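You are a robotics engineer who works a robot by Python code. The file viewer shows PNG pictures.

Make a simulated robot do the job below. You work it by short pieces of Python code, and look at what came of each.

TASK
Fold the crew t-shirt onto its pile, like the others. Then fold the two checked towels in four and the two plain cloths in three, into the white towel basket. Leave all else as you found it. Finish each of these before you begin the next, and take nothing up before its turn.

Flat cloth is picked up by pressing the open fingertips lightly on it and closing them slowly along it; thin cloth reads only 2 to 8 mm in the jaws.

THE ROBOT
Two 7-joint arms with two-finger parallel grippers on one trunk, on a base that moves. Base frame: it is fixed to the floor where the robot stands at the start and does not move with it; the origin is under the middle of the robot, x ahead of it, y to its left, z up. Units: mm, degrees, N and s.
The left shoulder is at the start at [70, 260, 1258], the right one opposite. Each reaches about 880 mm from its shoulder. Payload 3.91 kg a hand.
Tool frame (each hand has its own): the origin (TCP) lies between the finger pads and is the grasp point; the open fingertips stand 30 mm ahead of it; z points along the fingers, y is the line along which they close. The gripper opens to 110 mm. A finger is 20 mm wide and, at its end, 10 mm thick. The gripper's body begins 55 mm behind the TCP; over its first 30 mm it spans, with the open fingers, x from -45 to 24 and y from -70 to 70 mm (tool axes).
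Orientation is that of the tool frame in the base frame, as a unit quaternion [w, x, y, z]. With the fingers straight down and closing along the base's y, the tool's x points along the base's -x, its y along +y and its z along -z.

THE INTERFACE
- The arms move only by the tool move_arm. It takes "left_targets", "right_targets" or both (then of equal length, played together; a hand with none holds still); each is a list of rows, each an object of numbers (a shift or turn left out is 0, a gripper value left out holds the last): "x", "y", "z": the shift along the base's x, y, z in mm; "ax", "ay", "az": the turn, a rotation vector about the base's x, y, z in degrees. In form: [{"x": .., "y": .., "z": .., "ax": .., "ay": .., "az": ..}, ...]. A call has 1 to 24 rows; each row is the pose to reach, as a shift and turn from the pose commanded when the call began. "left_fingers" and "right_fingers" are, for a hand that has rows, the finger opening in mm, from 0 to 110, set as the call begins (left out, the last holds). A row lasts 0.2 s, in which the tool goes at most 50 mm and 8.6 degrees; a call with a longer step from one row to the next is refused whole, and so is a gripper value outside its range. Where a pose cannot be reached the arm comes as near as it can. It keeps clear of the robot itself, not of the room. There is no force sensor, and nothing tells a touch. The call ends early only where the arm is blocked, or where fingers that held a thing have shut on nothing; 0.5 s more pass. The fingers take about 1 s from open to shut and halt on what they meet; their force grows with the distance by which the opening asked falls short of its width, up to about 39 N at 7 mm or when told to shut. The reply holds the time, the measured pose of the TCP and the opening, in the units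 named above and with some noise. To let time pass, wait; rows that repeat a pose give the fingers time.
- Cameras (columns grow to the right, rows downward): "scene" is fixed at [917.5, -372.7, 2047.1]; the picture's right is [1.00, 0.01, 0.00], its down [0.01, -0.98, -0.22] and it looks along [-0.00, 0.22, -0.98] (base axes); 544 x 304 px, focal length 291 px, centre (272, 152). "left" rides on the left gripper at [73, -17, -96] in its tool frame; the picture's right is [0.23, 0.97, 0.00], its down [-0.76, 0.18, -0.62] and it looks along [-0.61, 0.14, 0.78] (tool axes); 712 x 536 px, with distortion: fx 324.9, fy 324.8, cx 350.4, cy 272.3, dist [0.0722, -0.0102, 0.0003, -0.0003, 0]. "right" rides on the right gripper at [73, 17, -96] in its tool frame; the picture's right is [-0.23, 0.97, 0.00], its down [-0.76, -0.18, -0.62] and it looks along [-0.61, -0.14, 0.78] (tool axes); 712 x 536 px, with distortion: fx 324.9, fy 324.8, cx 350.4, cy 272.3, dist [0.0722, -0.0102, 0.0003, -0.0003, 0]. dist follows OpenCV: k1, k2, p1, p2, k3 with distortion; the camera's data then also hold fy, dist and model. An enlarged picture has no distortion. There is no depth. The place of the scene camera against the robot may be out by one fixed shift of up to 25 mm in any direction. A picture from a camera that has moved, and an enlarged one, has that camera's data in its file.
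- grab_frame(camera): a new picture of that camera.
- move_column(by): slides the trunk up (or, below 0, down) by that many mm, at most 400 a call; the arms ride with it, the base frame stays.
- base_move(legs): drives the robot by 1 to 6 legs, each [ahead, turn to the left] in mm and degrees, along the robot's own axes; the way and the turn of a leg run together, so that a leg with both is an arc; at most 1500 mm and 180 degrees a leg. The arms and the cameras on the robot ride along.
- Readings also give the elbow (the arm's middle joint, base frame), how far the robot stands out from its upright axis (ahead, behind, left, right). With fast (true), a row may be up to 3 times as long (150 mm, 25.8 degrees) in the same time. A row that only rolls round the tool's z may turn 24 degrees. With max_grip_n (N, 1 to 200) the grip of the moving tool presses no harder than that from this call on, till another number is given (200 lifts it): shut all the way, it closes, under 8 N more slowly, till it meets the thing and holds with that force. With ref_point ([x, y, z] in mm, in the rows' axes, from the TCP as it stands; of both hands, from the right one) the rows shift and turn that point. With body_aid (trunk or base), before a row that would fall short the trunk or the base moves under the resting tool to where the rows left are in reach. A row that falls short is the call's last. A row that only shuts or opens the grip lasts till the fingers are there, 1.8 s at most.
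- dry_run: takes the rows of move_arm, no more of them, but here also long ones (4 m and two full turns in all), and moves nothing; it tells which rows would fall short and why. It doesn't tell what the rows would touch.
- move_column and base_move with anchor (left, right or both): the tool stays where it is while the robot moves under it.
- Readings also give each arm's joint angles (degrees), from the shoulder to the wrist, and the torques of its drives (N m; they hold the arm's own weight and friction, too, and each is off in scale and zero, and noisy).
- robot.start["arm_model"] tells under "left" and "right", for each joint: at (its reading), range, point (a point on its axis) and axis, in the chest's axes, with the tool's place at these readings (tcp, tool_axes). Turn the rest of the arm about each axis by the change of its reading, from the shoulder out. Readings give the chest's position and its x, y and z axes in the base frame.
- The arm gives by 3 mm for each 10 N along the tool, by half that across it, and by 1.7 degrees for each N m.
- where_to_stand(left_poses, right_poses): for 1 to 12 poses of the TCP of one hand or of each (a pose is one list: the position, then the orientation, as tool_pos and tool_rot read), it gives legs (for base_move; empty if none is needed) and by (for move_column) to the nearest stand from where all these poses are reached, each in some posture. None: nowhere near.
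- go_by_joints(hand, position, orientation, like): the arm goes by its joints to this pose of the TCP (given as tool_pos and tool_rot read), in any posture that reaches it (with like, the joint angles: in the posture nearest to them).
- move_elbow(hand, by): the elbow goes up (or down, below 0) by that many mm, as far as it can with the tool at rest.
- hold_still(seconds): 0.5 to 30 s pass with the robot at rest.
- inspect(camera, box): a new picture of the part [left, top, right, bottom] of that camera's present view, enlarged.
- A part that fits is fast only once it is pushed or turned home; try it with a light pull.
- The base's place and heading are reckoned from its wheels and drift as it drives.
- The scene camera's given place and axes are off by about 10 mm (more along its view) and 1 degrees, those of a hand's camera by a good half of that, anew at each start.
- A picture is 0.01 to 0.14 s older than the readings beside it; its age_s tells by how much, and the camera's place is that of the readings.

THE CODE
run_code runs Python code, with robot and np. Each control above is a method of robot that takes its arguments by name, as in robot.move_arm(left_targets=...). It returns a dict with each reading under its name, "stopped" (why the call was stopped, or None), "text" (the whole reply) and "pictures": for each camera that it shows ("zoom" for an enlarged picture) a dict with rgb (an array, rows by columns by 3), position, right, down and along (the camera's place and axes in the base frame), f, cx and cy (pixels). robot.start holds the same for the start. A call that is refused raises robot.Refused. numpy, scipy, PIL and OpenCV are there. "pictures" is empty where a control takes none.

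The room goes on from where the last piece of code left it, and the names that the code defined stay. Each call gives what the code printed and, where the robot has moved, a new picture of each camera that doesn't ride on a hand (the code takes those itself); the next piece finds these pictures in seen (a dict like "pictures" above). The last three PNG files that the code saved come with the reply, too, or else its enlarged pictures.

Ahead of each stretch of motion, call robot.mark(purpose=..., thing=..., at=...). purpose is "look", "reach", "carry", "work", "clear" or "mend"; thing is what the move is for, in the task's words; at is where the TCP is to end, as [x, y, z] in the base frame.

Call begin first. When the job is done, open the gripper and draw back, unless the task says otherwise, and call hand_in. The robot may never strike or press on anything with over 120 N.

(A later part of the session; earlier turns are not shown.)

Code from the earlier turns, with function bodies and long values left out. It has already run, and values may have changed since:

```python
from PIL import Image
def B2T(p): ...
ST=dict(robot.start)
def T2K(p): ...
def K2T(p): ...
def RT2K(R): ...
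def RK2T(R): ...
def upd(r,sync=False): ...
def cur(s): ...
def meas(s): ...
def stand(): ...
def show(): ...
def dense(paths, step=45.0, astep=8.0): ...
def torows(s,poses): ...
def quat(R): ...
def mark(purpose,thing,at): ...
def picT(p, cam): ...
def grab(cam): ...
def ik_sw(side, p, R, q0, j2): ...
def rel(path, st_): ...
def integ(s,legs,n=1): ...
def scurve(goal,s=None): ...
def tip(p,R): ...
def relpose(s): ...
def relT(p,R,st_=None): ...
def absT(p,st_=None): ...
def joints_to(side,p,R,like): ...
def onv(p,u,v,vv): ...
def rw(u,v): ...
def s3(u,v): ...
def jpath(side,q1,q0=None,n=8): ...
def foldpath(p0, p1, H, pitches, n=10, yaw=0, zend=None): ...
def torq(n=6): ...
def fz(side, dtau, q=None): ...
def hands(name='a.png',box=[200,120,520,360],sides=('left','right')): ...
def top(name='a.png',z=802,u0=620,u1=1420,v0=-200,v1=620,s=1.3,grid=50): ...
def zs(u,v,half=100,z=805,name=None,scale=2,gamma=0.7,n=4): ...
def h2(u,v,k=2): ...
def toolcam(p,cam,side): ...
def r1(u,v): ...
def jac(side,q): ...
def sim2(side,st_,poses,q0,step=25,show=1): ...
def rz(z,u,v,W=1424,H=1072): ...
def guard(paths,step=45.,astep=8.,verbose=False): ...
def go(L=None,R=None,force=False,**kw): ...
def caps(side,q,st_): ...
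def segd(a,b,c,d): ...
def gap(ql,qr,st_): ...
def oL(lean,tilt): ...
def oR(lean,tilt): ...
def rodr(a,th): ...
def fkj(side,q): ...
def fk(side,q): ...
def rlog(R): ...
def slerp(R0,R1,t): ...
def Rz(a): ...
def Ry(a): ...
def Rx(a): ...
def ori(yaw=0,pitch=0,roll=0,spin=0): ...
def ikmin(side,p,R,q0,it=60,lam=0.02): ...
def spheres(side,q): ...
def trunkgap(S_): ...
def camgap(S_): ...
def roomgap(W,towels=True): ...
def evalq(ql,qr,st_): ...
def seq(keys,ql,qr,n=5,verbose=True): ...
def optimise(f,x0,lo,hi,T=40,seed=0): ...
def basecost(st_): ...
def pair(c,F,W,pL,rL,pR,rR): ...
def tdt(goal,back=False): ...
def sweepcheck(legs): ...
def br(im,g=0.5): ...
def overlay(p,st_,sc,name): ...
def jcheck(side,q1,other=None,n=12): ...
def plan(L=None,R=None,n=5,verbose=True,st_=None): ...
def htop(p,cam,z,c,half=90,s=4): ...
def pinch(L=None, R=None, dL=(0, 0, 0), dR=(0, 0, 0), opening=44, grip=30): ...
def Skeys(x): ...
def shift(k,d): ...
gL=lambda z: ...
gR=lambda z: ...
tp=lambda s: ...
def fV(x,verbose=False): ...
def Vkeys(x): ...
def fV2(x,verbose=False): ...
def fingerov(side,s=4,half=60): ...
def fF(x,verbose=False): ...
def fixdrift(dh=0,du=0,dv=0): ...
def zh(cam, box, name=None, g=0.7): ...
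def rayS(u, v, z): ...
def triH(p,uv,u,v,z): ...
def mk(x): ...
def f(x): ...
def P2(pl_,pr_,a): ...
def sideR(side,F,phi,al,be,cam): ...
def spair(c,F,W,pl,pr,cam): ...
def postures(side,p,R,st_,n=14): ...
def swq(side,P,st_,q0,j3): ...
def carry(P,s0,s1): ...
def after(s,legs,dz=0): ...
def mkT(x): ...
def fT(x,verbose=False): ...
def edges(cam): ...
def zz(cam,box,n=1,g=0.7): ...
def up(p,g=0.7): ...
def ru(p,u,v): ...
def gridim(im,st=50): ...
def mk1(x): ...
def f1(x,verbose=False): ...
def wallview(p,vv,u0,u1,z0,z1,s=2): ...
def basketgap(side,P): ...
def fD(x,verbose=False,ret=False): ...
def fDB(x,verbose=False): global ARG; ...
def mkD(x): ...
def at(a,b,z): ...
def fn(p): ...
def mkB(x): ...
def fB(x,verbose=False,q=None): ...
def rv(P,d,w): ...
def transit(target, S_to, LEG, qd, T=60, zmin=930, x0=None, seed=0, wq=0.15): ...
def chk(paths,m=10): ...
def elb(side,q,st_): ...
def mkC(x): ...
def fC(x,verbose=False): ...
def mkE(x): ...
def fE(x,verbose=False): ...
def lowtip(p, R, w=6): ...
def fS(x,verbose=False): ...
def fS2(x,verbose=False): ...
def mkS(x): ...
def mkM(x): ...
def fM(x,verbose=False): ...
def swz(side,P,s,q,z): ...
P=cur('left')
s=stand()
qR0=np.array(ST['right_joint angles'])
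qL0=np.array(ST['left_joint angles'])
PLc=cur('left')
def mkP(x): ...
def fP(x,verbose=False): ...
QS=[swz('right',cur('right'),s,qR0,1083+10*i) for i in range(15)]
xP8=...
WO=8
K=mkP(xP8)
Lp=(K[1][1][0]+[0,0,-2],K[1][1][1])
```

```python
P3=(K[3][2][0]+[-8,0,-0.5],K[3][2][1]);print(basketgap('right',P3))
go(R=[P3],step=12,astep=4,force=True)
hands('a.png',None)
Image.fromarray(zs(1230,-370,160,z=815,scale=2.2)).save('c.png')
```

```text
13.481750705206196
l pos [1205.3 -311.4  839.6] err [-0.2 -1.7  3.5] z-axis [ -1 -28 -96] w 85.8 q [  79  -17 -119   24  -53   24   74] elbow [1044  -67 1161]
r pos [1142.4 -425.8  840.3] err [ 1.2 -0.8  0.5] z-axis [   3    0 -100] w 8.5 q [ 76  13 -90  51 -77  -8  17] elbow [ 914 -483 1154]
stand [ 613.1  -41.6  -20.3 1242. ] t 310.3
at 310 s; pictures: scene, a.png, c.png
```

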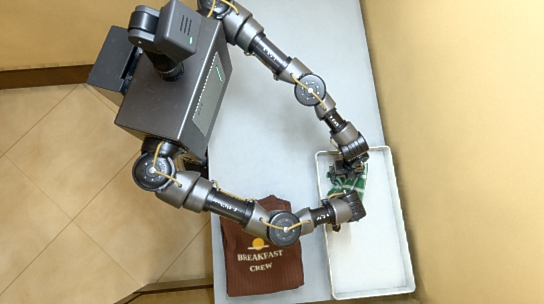

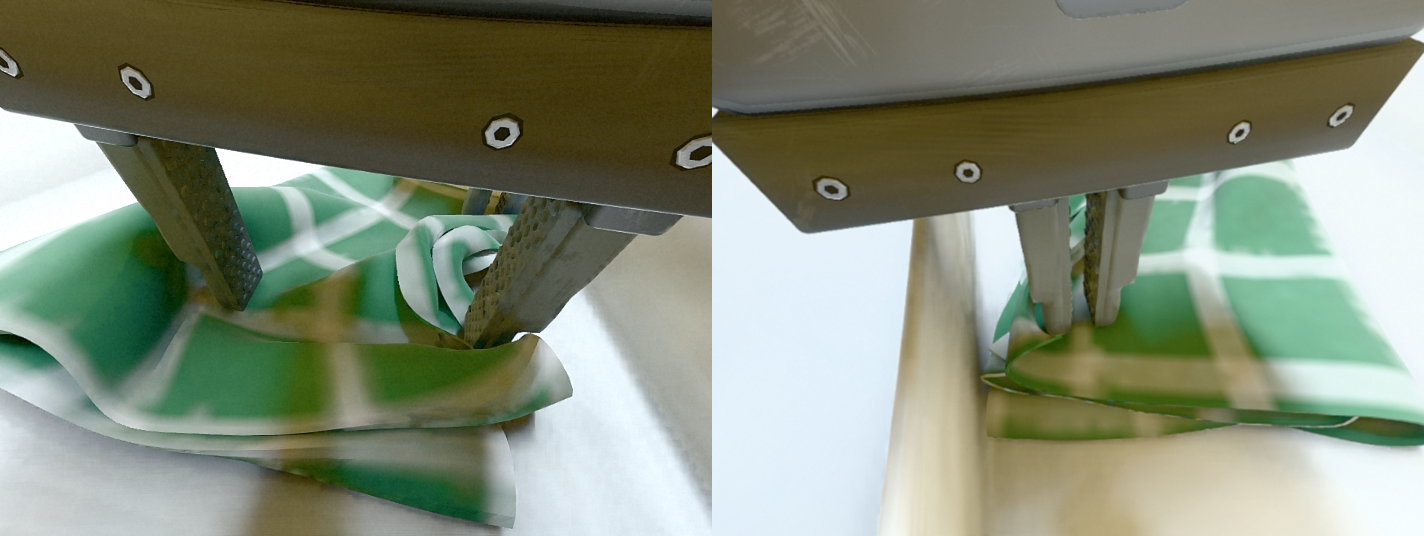

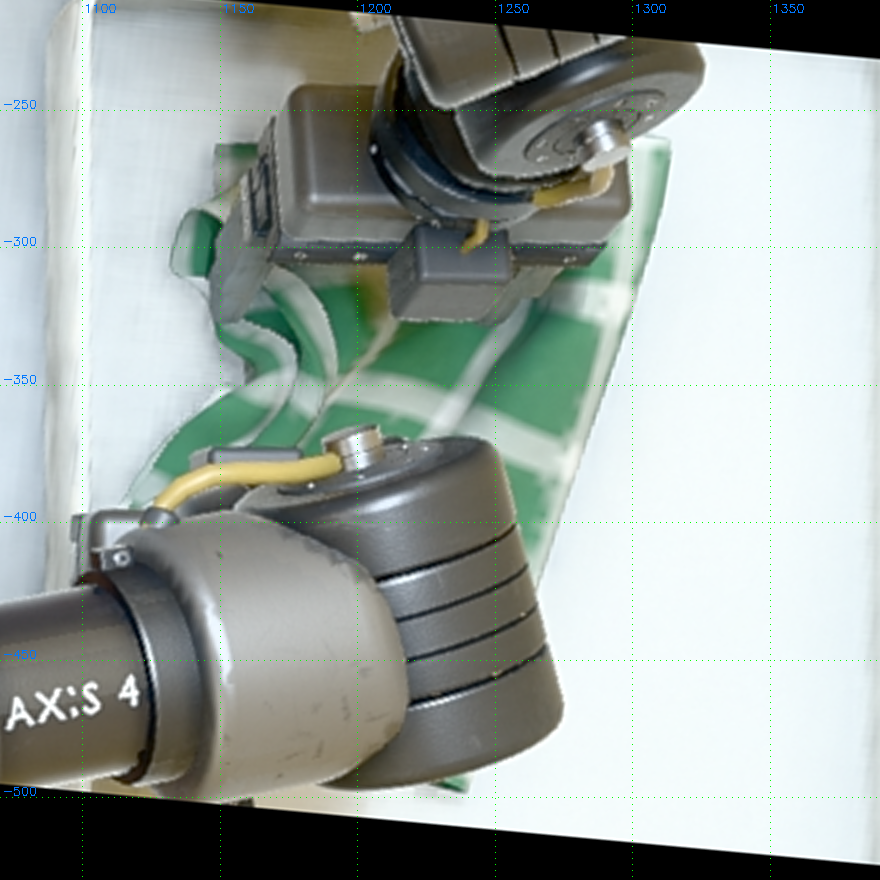

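```python
A=tip((1192,-425,808.5),ori(0,0,0,90));B=tip((1168,-425,808.8),ori(0,-2,0,90))
plan([cur('left')]*2,[A,B]);go(R=[A,B],dry=True)
```

```text
[ 613  -42  -20 1242] L [  79  -17 -118   25  -53   24   73] R [ 76  12 -90  52 -78  -9  18] {'gap': 58, 'trunk': 27, 'cam': 102, 'room': 91, 'lim': 6, 'j4': 24} err 0 jump 0
[ 613  -42  -20 1242] L [  79  -17 -118   25  -53   24   73] R [  80   -8 -133   18  -64   35   18] {'gap': 26, 'trunk': 27, 'cam': 103, 'room': 101, 'lim': 6, 'j4': 14} err 0 jump 22
[ 613  -42  -20 1242] L [  79  -17 -118   25  -53   24   73] R [  79   -3 -109   21  -75   13    7] {'gap': 28, 'trunk': 27, 'cam': 104, 'room': 117, 'lim': 6, 'j4': 17} err 0 jump 5
right q min [  78.   -8. -133.   18.  -76.   -3.    6.] max [ 80.   5. -94.  35. -64.  35.  18.] end [  79.   -3. -109.   20.  -75.   13.    6.] elbow [ 935. -439. 1158.] [ 954. -366. 1162.]
3 rows; every row is in reach
at 310 s; pictures: scene
```

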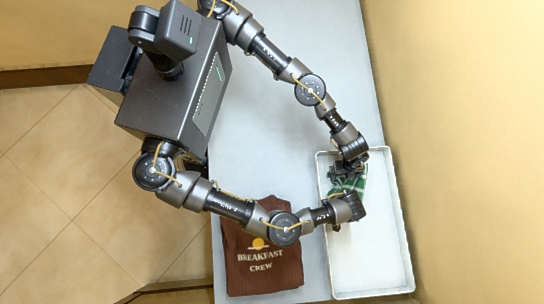

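```python
A=tip((1178,-425,808.5),ori(0,0,0,90));Lq=(cur('left')[0]+[-14,0,1],cur('left')[1])
plan([Lq],[A])
go(L=[Lq],R=[A],step=10,astep=4,force=True)
hands('a.png',None)
Image.fromarray(up(zz('right',[220,240,480,440]),.7)).save('b.png')
```

```text
[ 613  -42  -20 1242] L [  79  -17 -118   25  -53   24   73] R [ 76  12 -90  52 -78  -9  18] {'gap': 58, 'trunk': 27, 'cam': 102, 'room': 91, 'lim': 6, 'j4': 24} err 0 jump 0
[ 613  -42  -20 1242] L [  80  -13 -113   34  -55   16   75] R [  78   -4 -103   16  -75    8    2] {'gap': 57, 'trunk': 29, 'cam': 103, 'room': 98, 'lim': 6, 'j4': 16} err 0 jump 12
l pos [1192.5 -309.9  839.7] err [ 0.9 -0.2  2.6] z-axis [ -1 -28 -96] w 86.0 q [  80  -13 -113   33  -54   16   75] elbow [1060  -50 1166]
r pos [1177.6 -425.5  839.6] err [-0.4 -0.5  1.1] z-axis [  -1    0 -100] w 7.4 q [  79   -5 -113   17  -73   17    6] elbow [ 953 -377 1160]
stand [ 613.1  -41.6  -20.3 1242.3] t 311.7
at 312 s; pictures: scene, a.png, b.png
```

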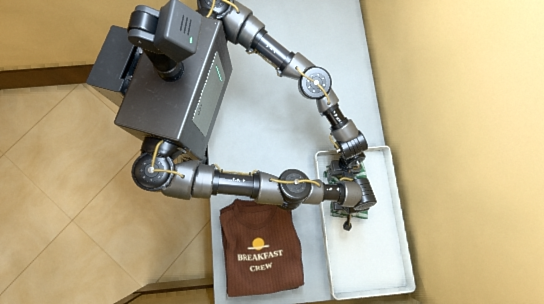

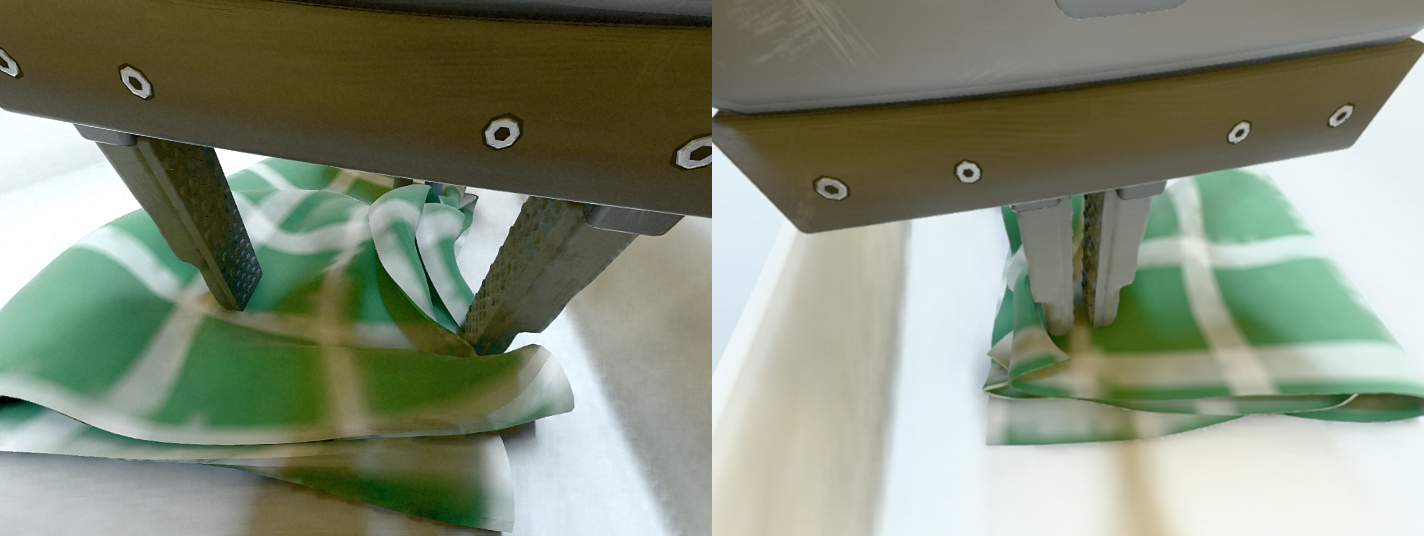

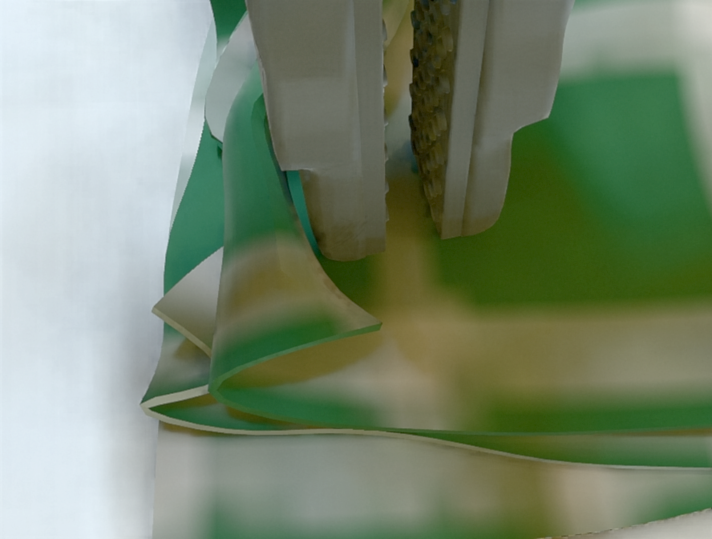

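```python
Rs=[tip((1175,-425,806.5),ori(0,-1.5,0,90)),tip((1164,-425,806.8),ori(0,-2.5,0,90)),tip((1153,-425,807.3),ori(0,-2.5,0,90))]
print([basketgap('right',P) for P in Rs]);plan(None,Rs)
mark('work','green checked towel',Rs[-1][0])
go(R=[Rs[0]],force=True,quiet=True)
go(R=Rs[1:],rf=54,force=True)
hands('a.png',None)
Image.fromarray(up(zz('right',[150,240,480,480]),.7)).save('b.png')
```

```text
[np.float64(29.65831424677733), np.float64(24.30831629912671), np.float64(21.038593551254486)]
[ 613  -42  -20 1242] L [  80  -13 -112   34  -55   16   75] R [  79   -4 -107   18  -74   12    5] {'gap': 57, 'trunk': 34, 'cam': 106, 'room': 118, 'lim': 9, 'j4': 18} err 0 jump 0
[ 613  -42  -20 1242] L [  80  -13 -112   34  -55   16   75] R [  79   -6 -117   17  -73   21    8] {'gap': 44, 'trunk': 34, 'cam': 106, 'room': 118, 'lim': 9, 'j4': 16} err 0 jump 2
[ 613  -42  -20 1242] L [  80  -13 -112   34  -55   16   75] R [  79   -3 -106   19  -77   11    5] {'gap': 45, 'trunk': 34, 'cam': 106, 'room': 118, 'lim': 7, 'j4': 16} err 0 jump 2
[ 613  -42  -20 1242] L [  80  -13 -112   34  -55   16   75] R [ 78   3 -98  32 -78   2  10] {'gap': 58, 'trunk': 34, 'cam': 106, 'room': 110, 'lim': 5, 'j4': 22} err 0 jump 3
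l pos [1192.  -310.   839.7] err [ 0.5 -0.2  2.6] z-axis [ -1 -28 -96] w 86.0 q [  80  -13 -112   33  -54   16   75] elbow [1060  -50 1165]
r pos [1155.2 -425.9  840.1] err [ 0.9 -0.9  2.8] z-axis [  -4    0 -100] w 53.6 q [  81    4 -106   37  -75    8   15] elbow [ 939 -434 1171]
stand [ 613.   -41.6  -20.3 1241.6] t 313.5
at 313 s; pictures: scene, a.png, b.png
```

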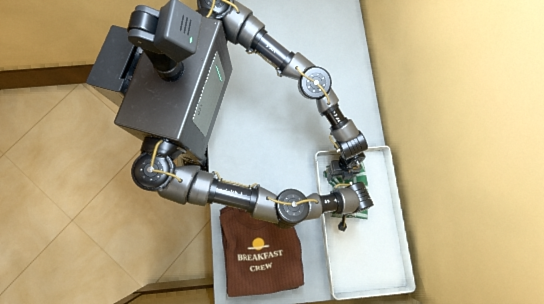

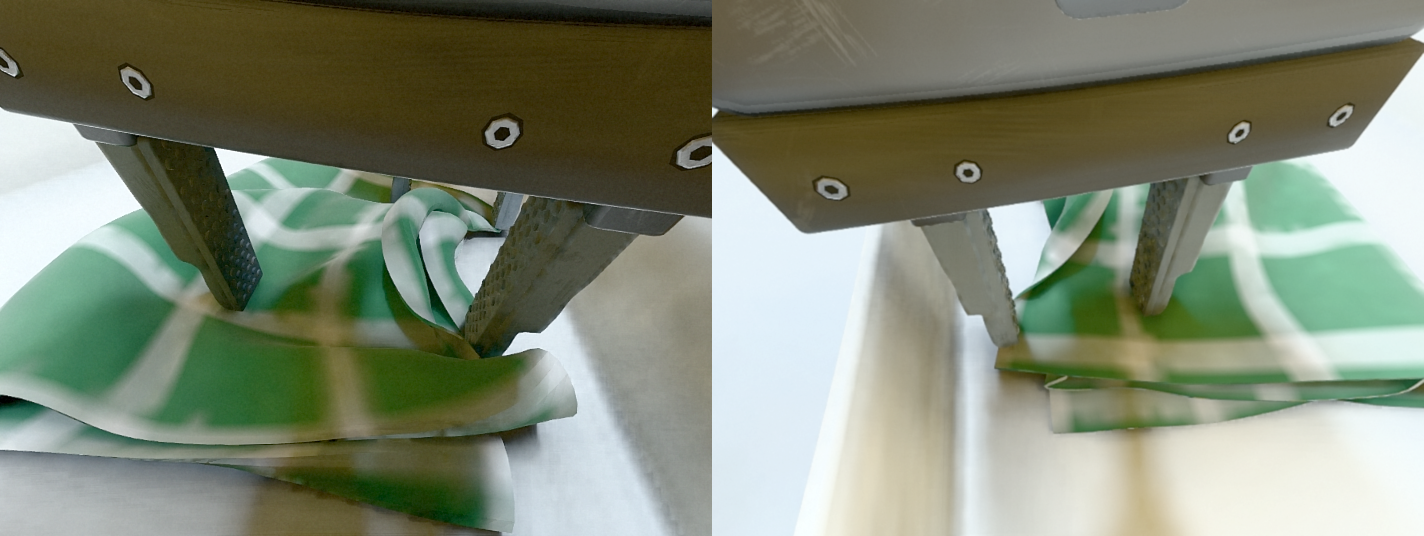

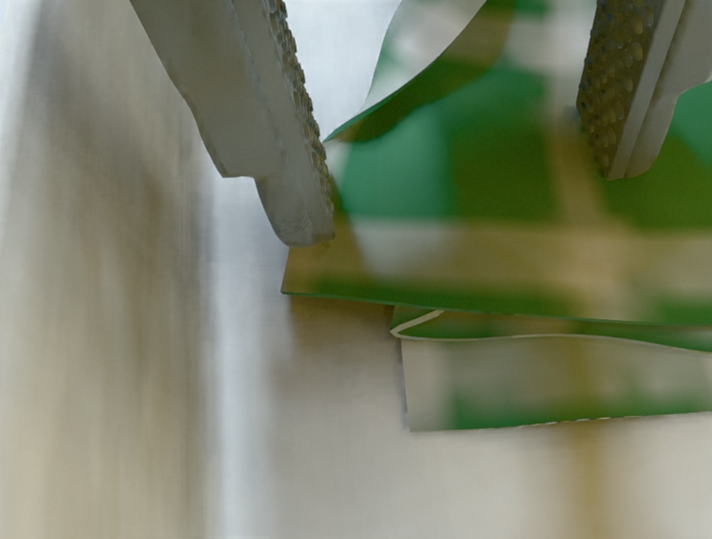

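```python
P=cur('right');A=(P[0]+[2,-26,0.8],P[1])
plan(None,[A])
go(R=[A],step=8,force=True)
hands('a.png',None)
```

```text
[ 613  -42  -20 1242] L [  80  -13 -112   34  -55   16   75] R [  80    4 -106   37  -75    8   15] {'gap': 58, 'trunk': 34, 'cam': 106, 'room': 109, 'lim': 9, 'j4': 34} err 0 jump 0
[ 613  -42  -20 1242] L [  80  -13 -112   34  -55   16   75] R [  81    3 -109   31  -74   12   10] {'gap': 63, 'trunk': 34, 'cam': 106, 'room': 109, 'lim': 9, 'j4': 30} err 0 jump 1
l pos [1192.1 -310.1  839.7] err [ 0.6 -0.3  2.6] z-axis [ -1 -28 -96] w 86.0 q [  80  -13 -112   34  -54   16   75] elbow [1060  -49 1166]
r pos [1157.8 -449.8  840.3] err [1.5 1.2 2.2] z-axis [  -4    0 -100] w 53.8 q [  81    4 -112   32  -72   15   12] elbow [ 940 -432 1173]
stand [ 613.1  -41.6  -20.3 1241.7] t 314.6
at 315 s; pictures: scene, a.png
```

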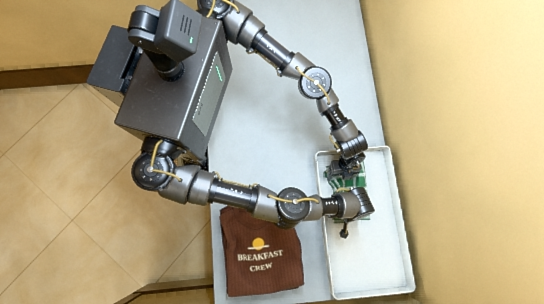

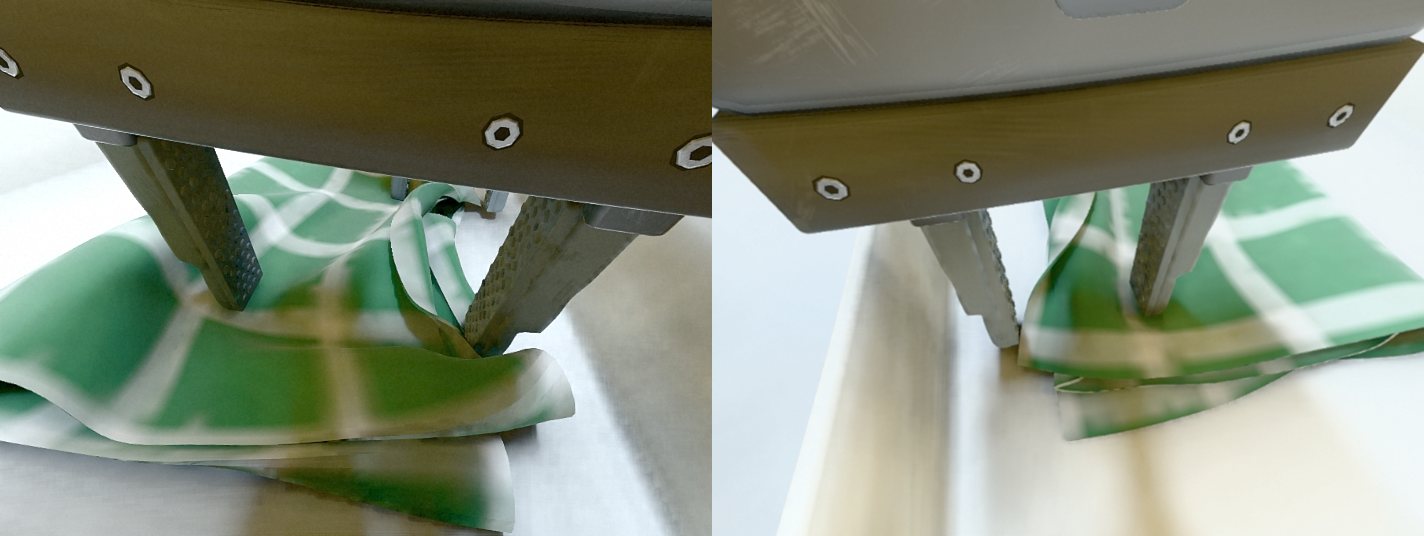

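```python
Lq=cur('left');Rq=cur('right')
L1=(Lq[0]+[0,4,25],Lq[1]);L2=tip((1165,-270,900),ori(0,12,-16,-90));R1=(Rq[0]+[0,0,25],Rq[1]);R2=tip((1135,-465,910),ori(0,18,3,90))
plan([L1,L2],[R1,R2]);chk({'left':[L1,L2],'right':[R1,R2]},10)
mark('clear','green checked towel',[1150,-365,935])
go(L=[L1,L2],R=[R1,R2],step=25,force=True)
hands('a.png',None)
Image.fromarray(zs(1230,-370,160,z=815,scale=2.2)).save('c.png')
```

```text
[ 613  -42  -20 1242] L [  80  -13 -112   34  -55   16   75] R [  81    3 -112   33  -73   14   12] {'gap': 80, 'trunk': 34, 'cam': 106, 'room': 111, 'lim': 10, 'j4': 32} err 0 jump 0
[ 613  -42  -20 1242] L [  82  -10 -109   41  -57   14   77] R [  84    5 -110   37  -75   13   14] {'gap': 82, 'trunk': 36, 'cam': 106, 'room': 112, 'lim': 9, 'j4': 33} err 0 jump 1
[ 613  -42  -20 1242] L [  90    3 -103   81  -63  -12   95] R [ 87  33 -95  86 -67  -9  31] {'gap': 100, 'trunk': 51, 'cam': 102, 'room': 52, 'lim': 10, 'j4': 52} err 0 jump 15
basket gap {'left': 25, 'right': 28}
l pos [1157.9 -262.   928.2] err [-1.1 -0.3 -0. ] z-axis [ 20 -28 -94] w 86.0 q [  90    3 -103   81  -62  -12   95] elbow [1121   40 1233]
r pos [1126.2 -468.   937.3] err [ 0.4 -1.4 -1.2] z-axis [ 30   5 -95] w 53.8 q [ 88  33 -96  86 -66  -8  31] elbow [ 841 -590 1225]
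stand [ 613.   -41.6  -20.3 1241.3] t 316.2
at 316 s; pictures: scene, a.png, c.png
```

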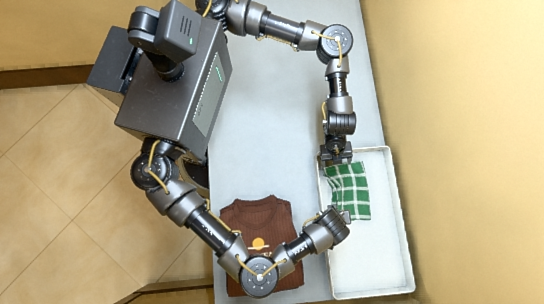

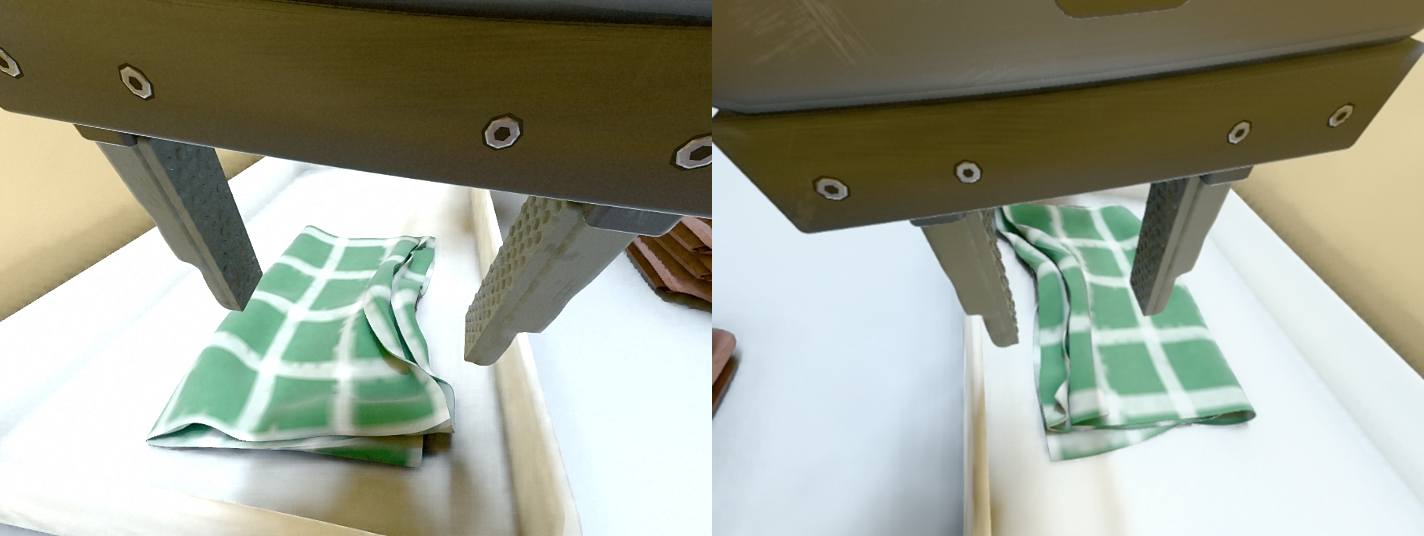

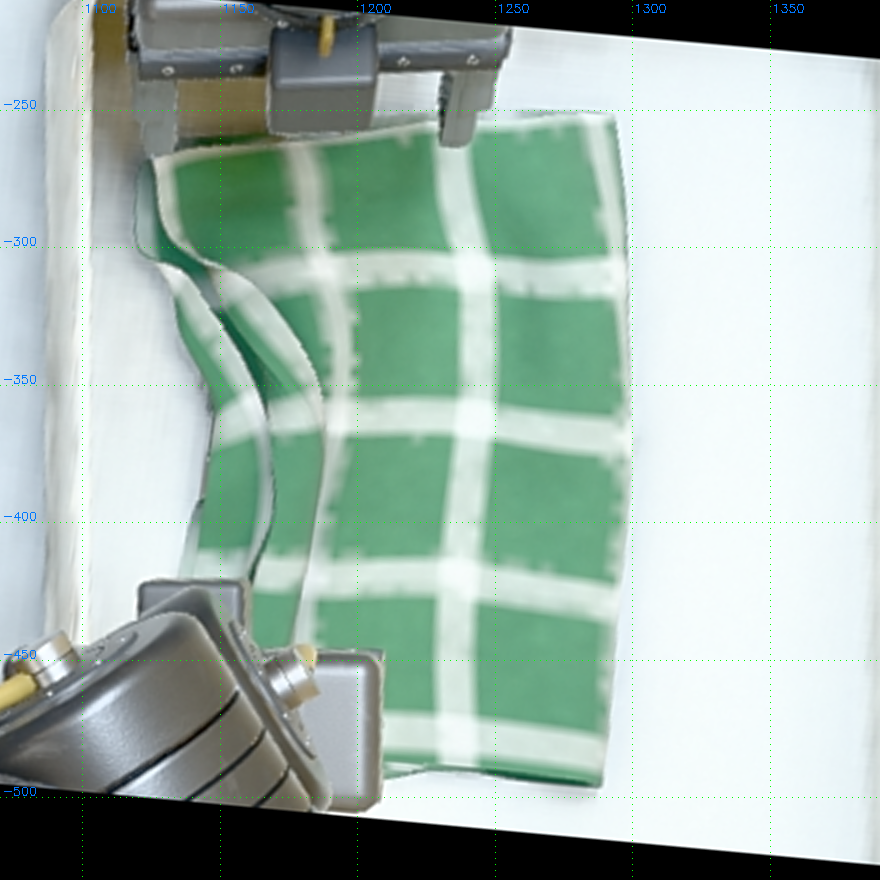

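```python
s=stand();qR0=np.array(ST['right_joint angles']);qL0=np.array(ST['left_joint angles'])
def mkQ(x):
    s2=s+[0,0,0,x[0]]
    L=lambda u,z,p:tip((u,-348,z+0.16*abs(x[1])),ori(0,p,x[1],-90));R=lambda u,z,p:tip((u,-447,z+0.16*abs(x[2])),ori(0,p,x[2],90))
    return [(s,cur('left'),cur('right')),(s2,cur('left'),cur('right')),(s2,L(1209,850,3),R(1201,850,3)),(s2,L(1208,806.5,-2),R(1200,806.5,-2)),(s2,L(1181,807.3,-2.5),R(1173,807.3,-2.5)),(s2,L(1175,890,10),R(1170,890,15))]
def fQ(x,verbose=False):
    K=mkQ(x);c,out=seq(K,qL0,qR0,n=3,verbose=verbose)
    g=[[basketgap('left',k[1]),basketgap('right',k[2])] for k in K[1:]];c+=4*np.maximum(0,14-np.array(g)).sum()+0.1*(abs(x[1])+abs(x[2]))+0.03*abs(x[0])
    E=np.array([elb('right',o[1],k[0]) for o,k in zip(out,K)]);c+=0.4*np.maximum(0,-600-E[:,1]).sum()
    if verbose: print('gaps',np.round(g).tolist(),np.round(E).astype(int).tolist())
    return c
xQ=optimise(fQ,[-70,-20,5],[-140,-28,-5],[0,0,25],T=12);print(xQ);fQ(xQ,True)
```

```text
evals 685 cost 102.8
[-68.9 -19.8   6.8]
[ 613  -42  -20 1241] L [  90    3 -103   81  -63  -12   95] R [ 88  33 -96  86 -66  -9  32] {'gap': 152, 'trunk': 69, 'cam': 103, 'room': 52, 'lim': 18, 'j4': 81} err 0 jump 0
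[ 613  -42  -20 1172] L [ 96   4 -99  84 -68  -7  99] R [ 95  33 -94  89 -72  -4  35] {'gap': 152, 'trunk': 69, 'cam': 104, 'room': 50, 'lim': 11, 'j4': 82} err 0 jump 2
[ 613  -42  -20 1172] L [  90  -11 -105   42  -60   13   78] R [  91    2 -113   28  -76   27    8] {'gap': 69, 'trunk': 40, 'cam': 106, 'room': 82, 'lim': 8, 'j4': 27} err 0 jump 30
[ 613  -42  -20 1172] L [  85  -17 -113   26  -57   26   73] R [  88   -5 -147   21  -56   57   24] {'gap': 50, 'trunk': 27, 'cam': 104, 'room': 116, 'lim': 0, 'j4': 21} err 3 jump 12
[ 613  -42  -20 1172] L [  85  -12 -104   40  -59   14   77] R [  88    1 -122   28  -74   34   10] {'gap': 53, 'trunk': 31, 'cam': 105, 'room': 117, 'lim': 6, 'j4': 22} err 0 jump 9
[ 613  -42  -20 1172] L [ 93  -6 -98  63 -64  -3  88] R [ 92  26 -94  74 -71   2  28] {'gap': 69, 'trunk': 45, 'cam': 106, 'room': 84, 'lim': 8, 'j4': 49} err 0 jump 21
gaps [[51.0, 39.0], [52.0, 70.0], [14.0, 51.0], [15.0, 29.0], [62.0, 56.0]] [[841, -592, 1225], [839, -594, 1197], [948, -430, 1168], [957, -390, 1131], [950, -423, 1145], [873, -561, 1184]]
at 316 s; pictures: none, as the robot has not moved
```

```python
def mkQ(x):
    s2=s+[0,0,0,x[0]]
    L=lambda u,z,p:tip((u,-346,z+0.16*abs(x[1])),ori(0,p,x[1],-90));R=lambda u,z,p:tip((u,-444,z+0.16*abs(x[2])),ori(0,p,x[2],90))
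    return [(s,cur('left'),cur('right')),(s2,cur('left'),cur('right')),(s2,L(1209,850,7),R(1202,850,8)),(s2,L(1207,807.8,5),R(1200,807.8,6)),(s2,L(1193,806.5,-2),R(1186,806.5,-2)),(s2,L(1166,807.3,-2.5),R(1159,807.3,-2.5)),(s2,L(1172,890,10),R(1170,890,15))]
xQ=optimise(fQ,[-70,-20,5],[-140,-28,-5],[0,0,25],T=12);print(xQ);fQ(xQ,True)
```

```text
evals 633 cost 42.7
[-62.5 -18.4  14.9]
[ 613  -42  -20 1241] L [  90    3 -103   81  -63  -12   95] R [ 88  33 -96  86 -66  -9  32] {'gap': 152, 'trunk': 69, 'cam': 103, 'room': 52, 'lim': 18, 'j4': 81} err 0 jump 0
[ 613  -42  -20 1179] L [  96    4 -100   84  -68   -8   98] R [ 94  33 -94  89 -72  -5  35] {'gap': 152, 'trunk': 69, 'cam': 103, 'room': 50, 'lim': 12, 'j4': 82} err 0 jump 2
[ 613  -42  -20 1179] L [  90  -10 -105   47  -59    7   80] R [  90   12 -103   40  -70   23   11] {'gap': 75, 'trunk': 41, 'cam': 106, 'room': 72, 'lim': 12, 'j4': 39} err 0 jump 21
[ 613  -42  -20 1179] L [  86  -12 -108   40  -56   10   77] R [  86    7 -110   30  -68   29    8] {'gap': 75, 'trunk': 37, 'cam': 106, 'room': 118, 'lim': 10, 'j4': 29} err 0 jump 3
[ 613  -42  -20 1179] L [  85  -15 -109   32  -59   20   75] R [  87   -1 -139   22  -59   57   18] {'gap': 75, 'trunk': 31, 'cam': 105, 'room': 117, 'lim': 8, 'j4': 22} err 0 jump 10
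[ 613  -42  -20 1179] L [  85  -11 -104   44  -60   12   79] R [  87    6 -114   29  -75   35    6] {'gap': 75, 'trunk': 34, 'cam': 105, 'room': 115, 'lim': 8, 'j4': 23} err 0 jump 9
[ 613  -42  -20 1179] L [ 93  -7 -99  62 -64  -2  89] R [ 88  28 -88  70 -71   7  21] {'gap': 75, 'trunk': 44, 'cam': 106, 'room': 75, 'lim': 7, 'j4': 47} err 0 jump 18
gaps [[51.0, 39.0], [53.0, 58.0], [15.0, 38.0], [16.0, 36.0], [17.0, 16.0], [59.0, 56.0]] [[841, -592, 1225], [839, -594, 1199], [924, -487, 1169], [936, -457, 1142], [950, -414, 1135], [939, -450, 1143], [865, -569, 1169]]
at 316 s; pictures: none, as the robot has not moved
```

```python
KQ=mkQ(xQ);dz=round(float(xQ[0]))
HI=tuple((P[0]+[0,0,-dz-12],P[1]) for P in KQ[2][1:])
plan([HI[0]],[HI[1]])
mark('mend','green checked towel',[1195,-395,835])
go(L=[HI[0]],R=[HI[1]],lf=8,rf=8,step=20,force=True,quiet=True)
r=upd(robot.move_column(by=float(dz)),True)
hands('b.png',None)
go(L=[KQ[3][1]],R=[KQ[3][2]],step=15,force=True)
hands('a.png',[130,150,600,500])
```

```text
[ 613  -42  -20 1241] L [  90    3 -103   81  -63  -12   95] R [ 88  33 -96  86 -66  -9  32] {'gap': 152, 'trunk': 69, 'cam': 103, 'room': 52, 'lim': 18, 'j4': 81} err 0 jump 0
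[ 613  -42  -20 1241] L [  89  -10 -106   46  -58    7   79] R [  88   12 -104   39  -69   23   10] {'gap': 76, 'trunk': 41, 'cam': 105, 'room': 64, 'lim': 12, 'j4': 39} err 0 jump 14
l pos [1204.8 -335.9  840.4] err [0.2 0.7 1.3] z-axis [  9 -32 -94] w 7.4 q [  86  -13 -108   39  -56   10   77] elbow [1067  -50 1142]
r pos [1197.4 -451.2  841.5] err [0.4 0.5 2.5] z-axis [ 10  26 -96] w 9.2 q [  86    7 -111   30  -68   30    8] elbow [ 936 -455 1143]
stand [ 613.1  -41.6  -20.3 1178.4] t 320.2
at 320 s; pictures: scene, b.png, a.png
```

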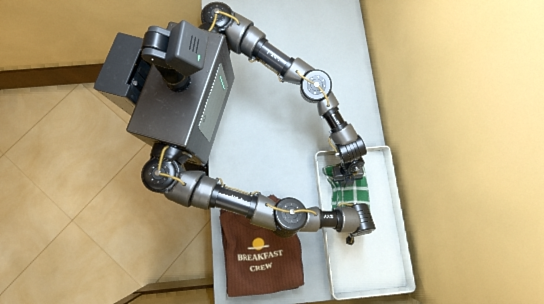

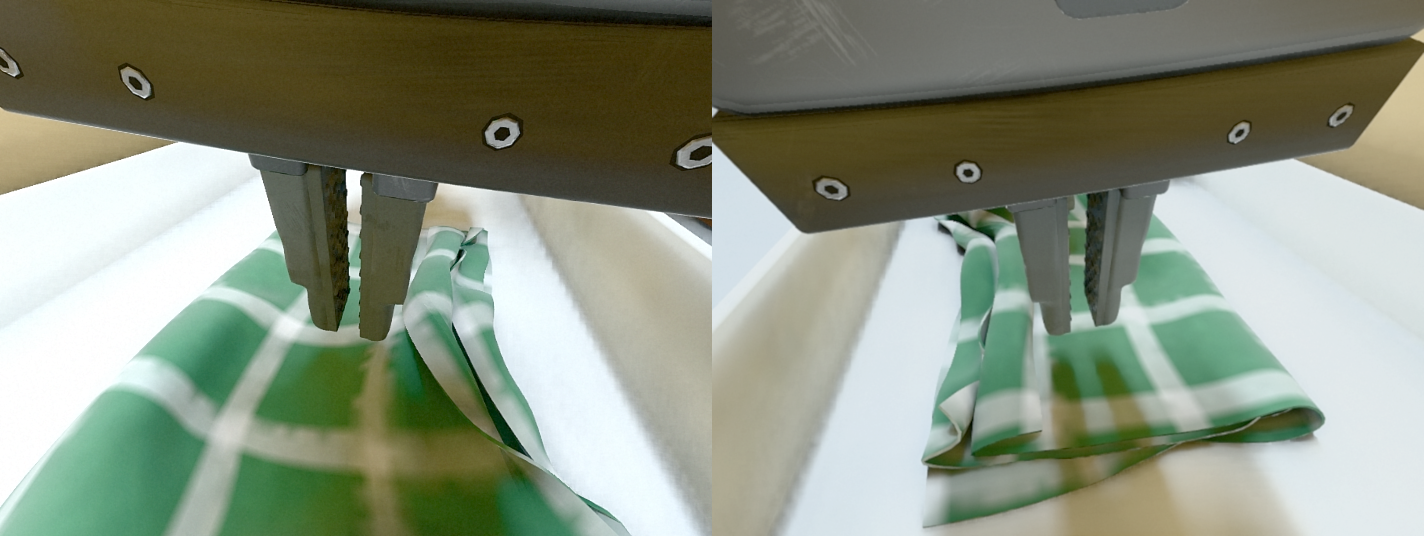

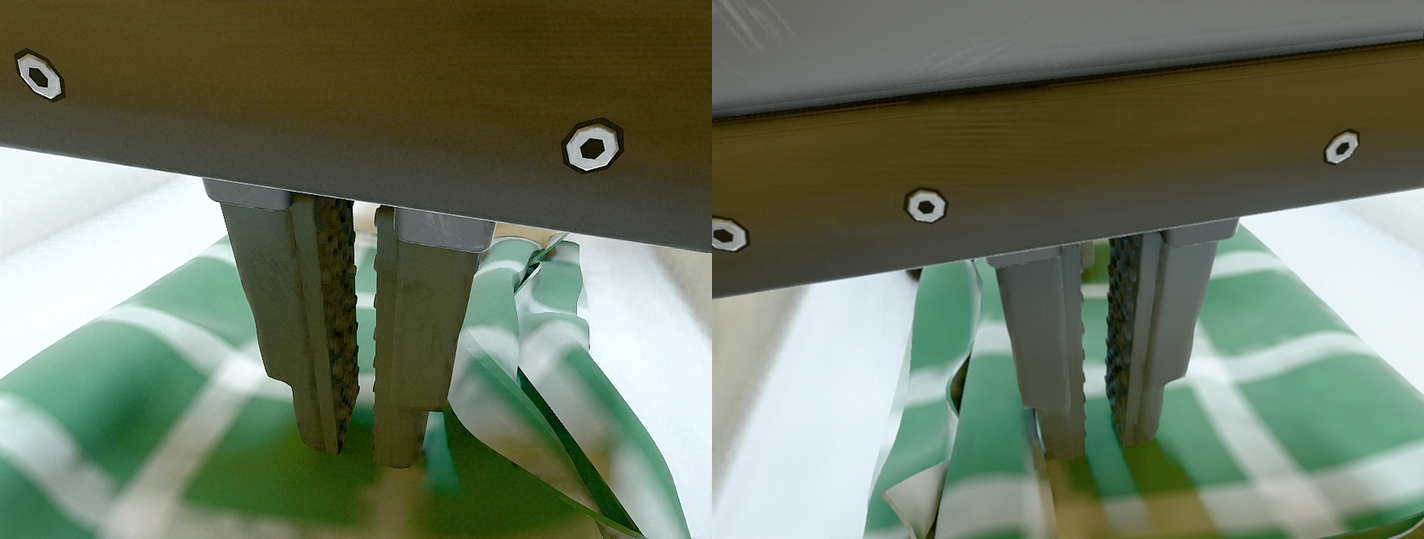

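```python
mark('work','green checked towel',[1162,-395,835])
go(L=[KQ[4][1]],R=[KQ[4][2]],step=8,astep=4,force=True)
ML=(KQ[4][1][0]/2+KQ[5][1][0]/2,KQ[5][1][1]);MR=(KQ[4][2][0]/2+KQ[5][2][0]/2,KQ[5][2][1])
go(L=[ML,KQ[5][1]],R=[MR,KQ[5][2]],lf=62,rf=60,force=True)
hands('a.png',None)
```

```text
l pos [1194.4 -336.6  839.7] err [ 0.5 -0.1  1.8] z-axis [ -3 -32 -95] w 7.4 q [  85  -16 -110   30  -58   21   74] elbow [1054  -66 1137]
r pos [1186.9 -451.9  840.2] err [-0.1 -0.2  2.3] z-axis [ -3  26 -97] w 7.6 q [  87   -1 -138   22  -60   57   17] elbow [ 950 -414 1136]
stand [ 613.   -41.6  -20.3 1178.3] t 321.3
l pos [1167.  -336.3  840.9] err [-0.3  0.2  2.2] z-axis [ -4 -33 -94] w 62.1 q [  85  -11 -103   43  -60   12   79] elbow [1073  -42 1138]
r pos [1161.6 -451.6  841. ] err [1.3 0.1 2.4] z-axis [ -4  26 -97] w 59.8 q [  88    8 -119   35  -70   37   13] elbow [ 935 -461 1154]
stand [ 613.1  -41.6  -20.3 1179.2] t 322.3
at 322 s; pictures: scene, a.png
```

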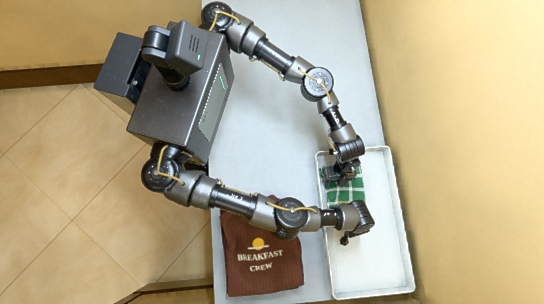

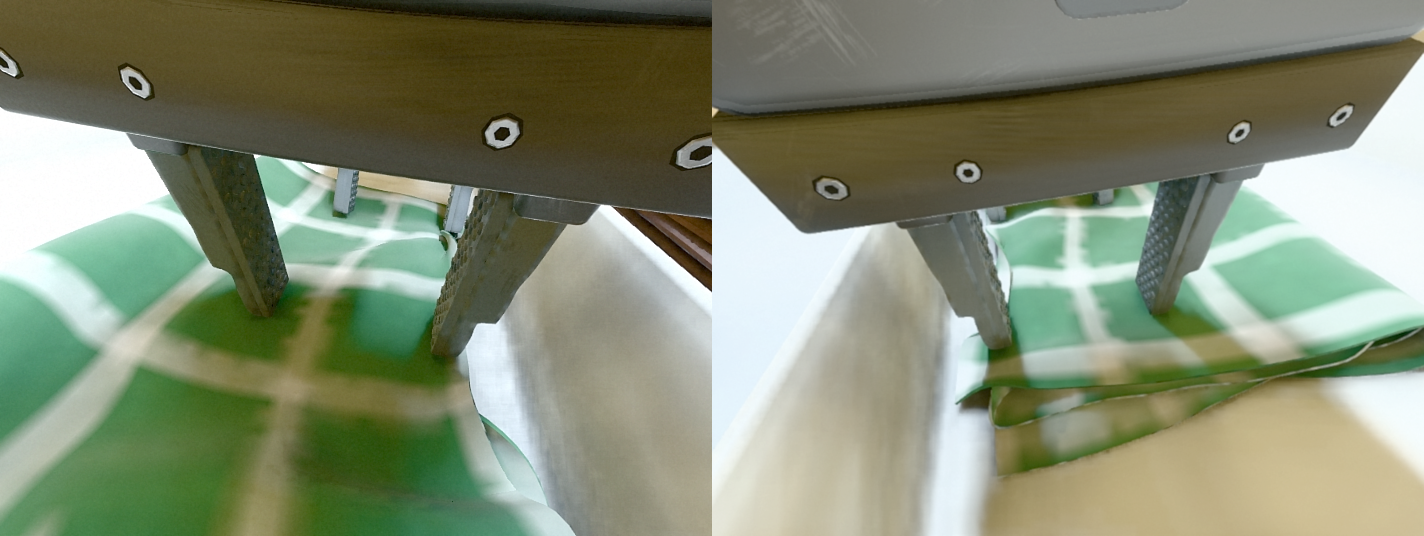

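```python
rl,rr=xQ[1],xQ[2]
L=lambda u,z,p:tip((u,-346,z+0.16*abs(rl)),ori(0,p,rl,-90));R=lambda u,z,p:tip((u,-444,z+0.16*abs(rr)),ori(0,p,rr,90))
A=(L(1161,807.3,-2),R(1155,807.3,-2));B=(L(1180,807.3,1),R(1176,807.3,1));C=(L(1176,830,3),R(1172,830,4));D=(tip((1172,-300,905),ori(0,12,-16,-90)),tip((1170,-450,905),ori(0,18,10,90)))
plan([k[0] for k in (A,B,C,D)],[k[1] for k in (A,B,C,D)]);chk({'left':[k[0] for k in (A,B,C,D)],'right':[k[1] for k in (A,B,C,D)]},10)
go(L=[A[0],B[0]],R=[A[1],B[1]],lf=72,rf=68,step=8,force=True)
hands('b.png',None)
mark('clear','green checked towel',[1170,-375,935])
go(L=[C[0],D[0]],R=[C[1],D[1]],step=25,force=True)
hands('a.png',None)
Image.fromarray(zs(1230,-370,160,z=815,scale=2.2)).save('c.png')
```

```text
[ 613  -42  -20 1179] L [  85  -11 -103   43  -60   11   79] R [  88    8 -119   36  -70   37   13] {'gap': 75, 'trunk': 39, 'cam': 106, 'room': 115, 'lim': 11, 'j4': 35} err 0 jump 0
[ 613  -42  -20 1179] L [  85  -10 -102   46  -60    9   80] R [  88   10 -115   40  -70   33   14] {'gap': 75, 'trunk': 39, 'cam': 106, 'room': 110, 'lim': 12, 'j4': 36} err 0 jump 0
[ 613  -42  -20 1179] L [  85  -11 -104   44  -59    9   79] R [  88    8 -117   36  -67   35   13] {'gap': 75, 'trunk': 39, 'cam': 106, 'room': 113, 'lim': 12, 'j4': 35} err 0 jump 0
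[ 613  -42  -20 1179] L [  87   -9 -102   50  -61    5   82] R [  90   15 -108   48  -68   25   17] {'gap': 75, 'trunk': 40, 'cam': 106, 'room': 120, 'lim': 12, 'j4': 38} err 0 jump 2
[ 613  -42  -20 1179] L [ 95  -1 -98  75 -69  -6  94] R [ 95  29 -99  78 -64   5  29] {'gap': 85, 'trunk': 48, 'cam': 107, 'room': 68, 'lim': 15, 'j4': 56} err 0 jump 7
basket gap {'left': 14, 'right': 14}
l pos [1179.1 -336.2  840.1] err [-0.4  0.4  1.4] z-axis [  1 -32 -95] w 72.0 q [  85  -12 -104   42  -59   10   78] elbow [1072  -44 1139]
r pos [1175.3 -451.3  840.5] err [-0.2  0.4  1.8] z-axis [  2  26 -97] w 68.1 q [  88    8 -117   34  -68   36   12] elbow [ 935 -461 1152]
stand [ 613.   -41.6  -20.3 1179.2] t 323.6
l pos [1166.8 -291.2  933.4] err [0.8 0.5 0.2] z-axis [ 19 -28 -94] w 72.0 q [ 95  -1 -98  74 -68  -6  93] elbow [1109   17 1208]
r pos [1161.  -454.9  932.9] err [ 0.1  0.3 -0.2] z-axis [ 31  18 -94] w 67.9 q [ 94  30 -97  78 -65   5  28] elbow [ 857 -576 1198]
stand [ 613.   -41.6  -20.3 1179.3] t 325.0
at 325 s; pictures: scene, b.png, a.png, c.png
```

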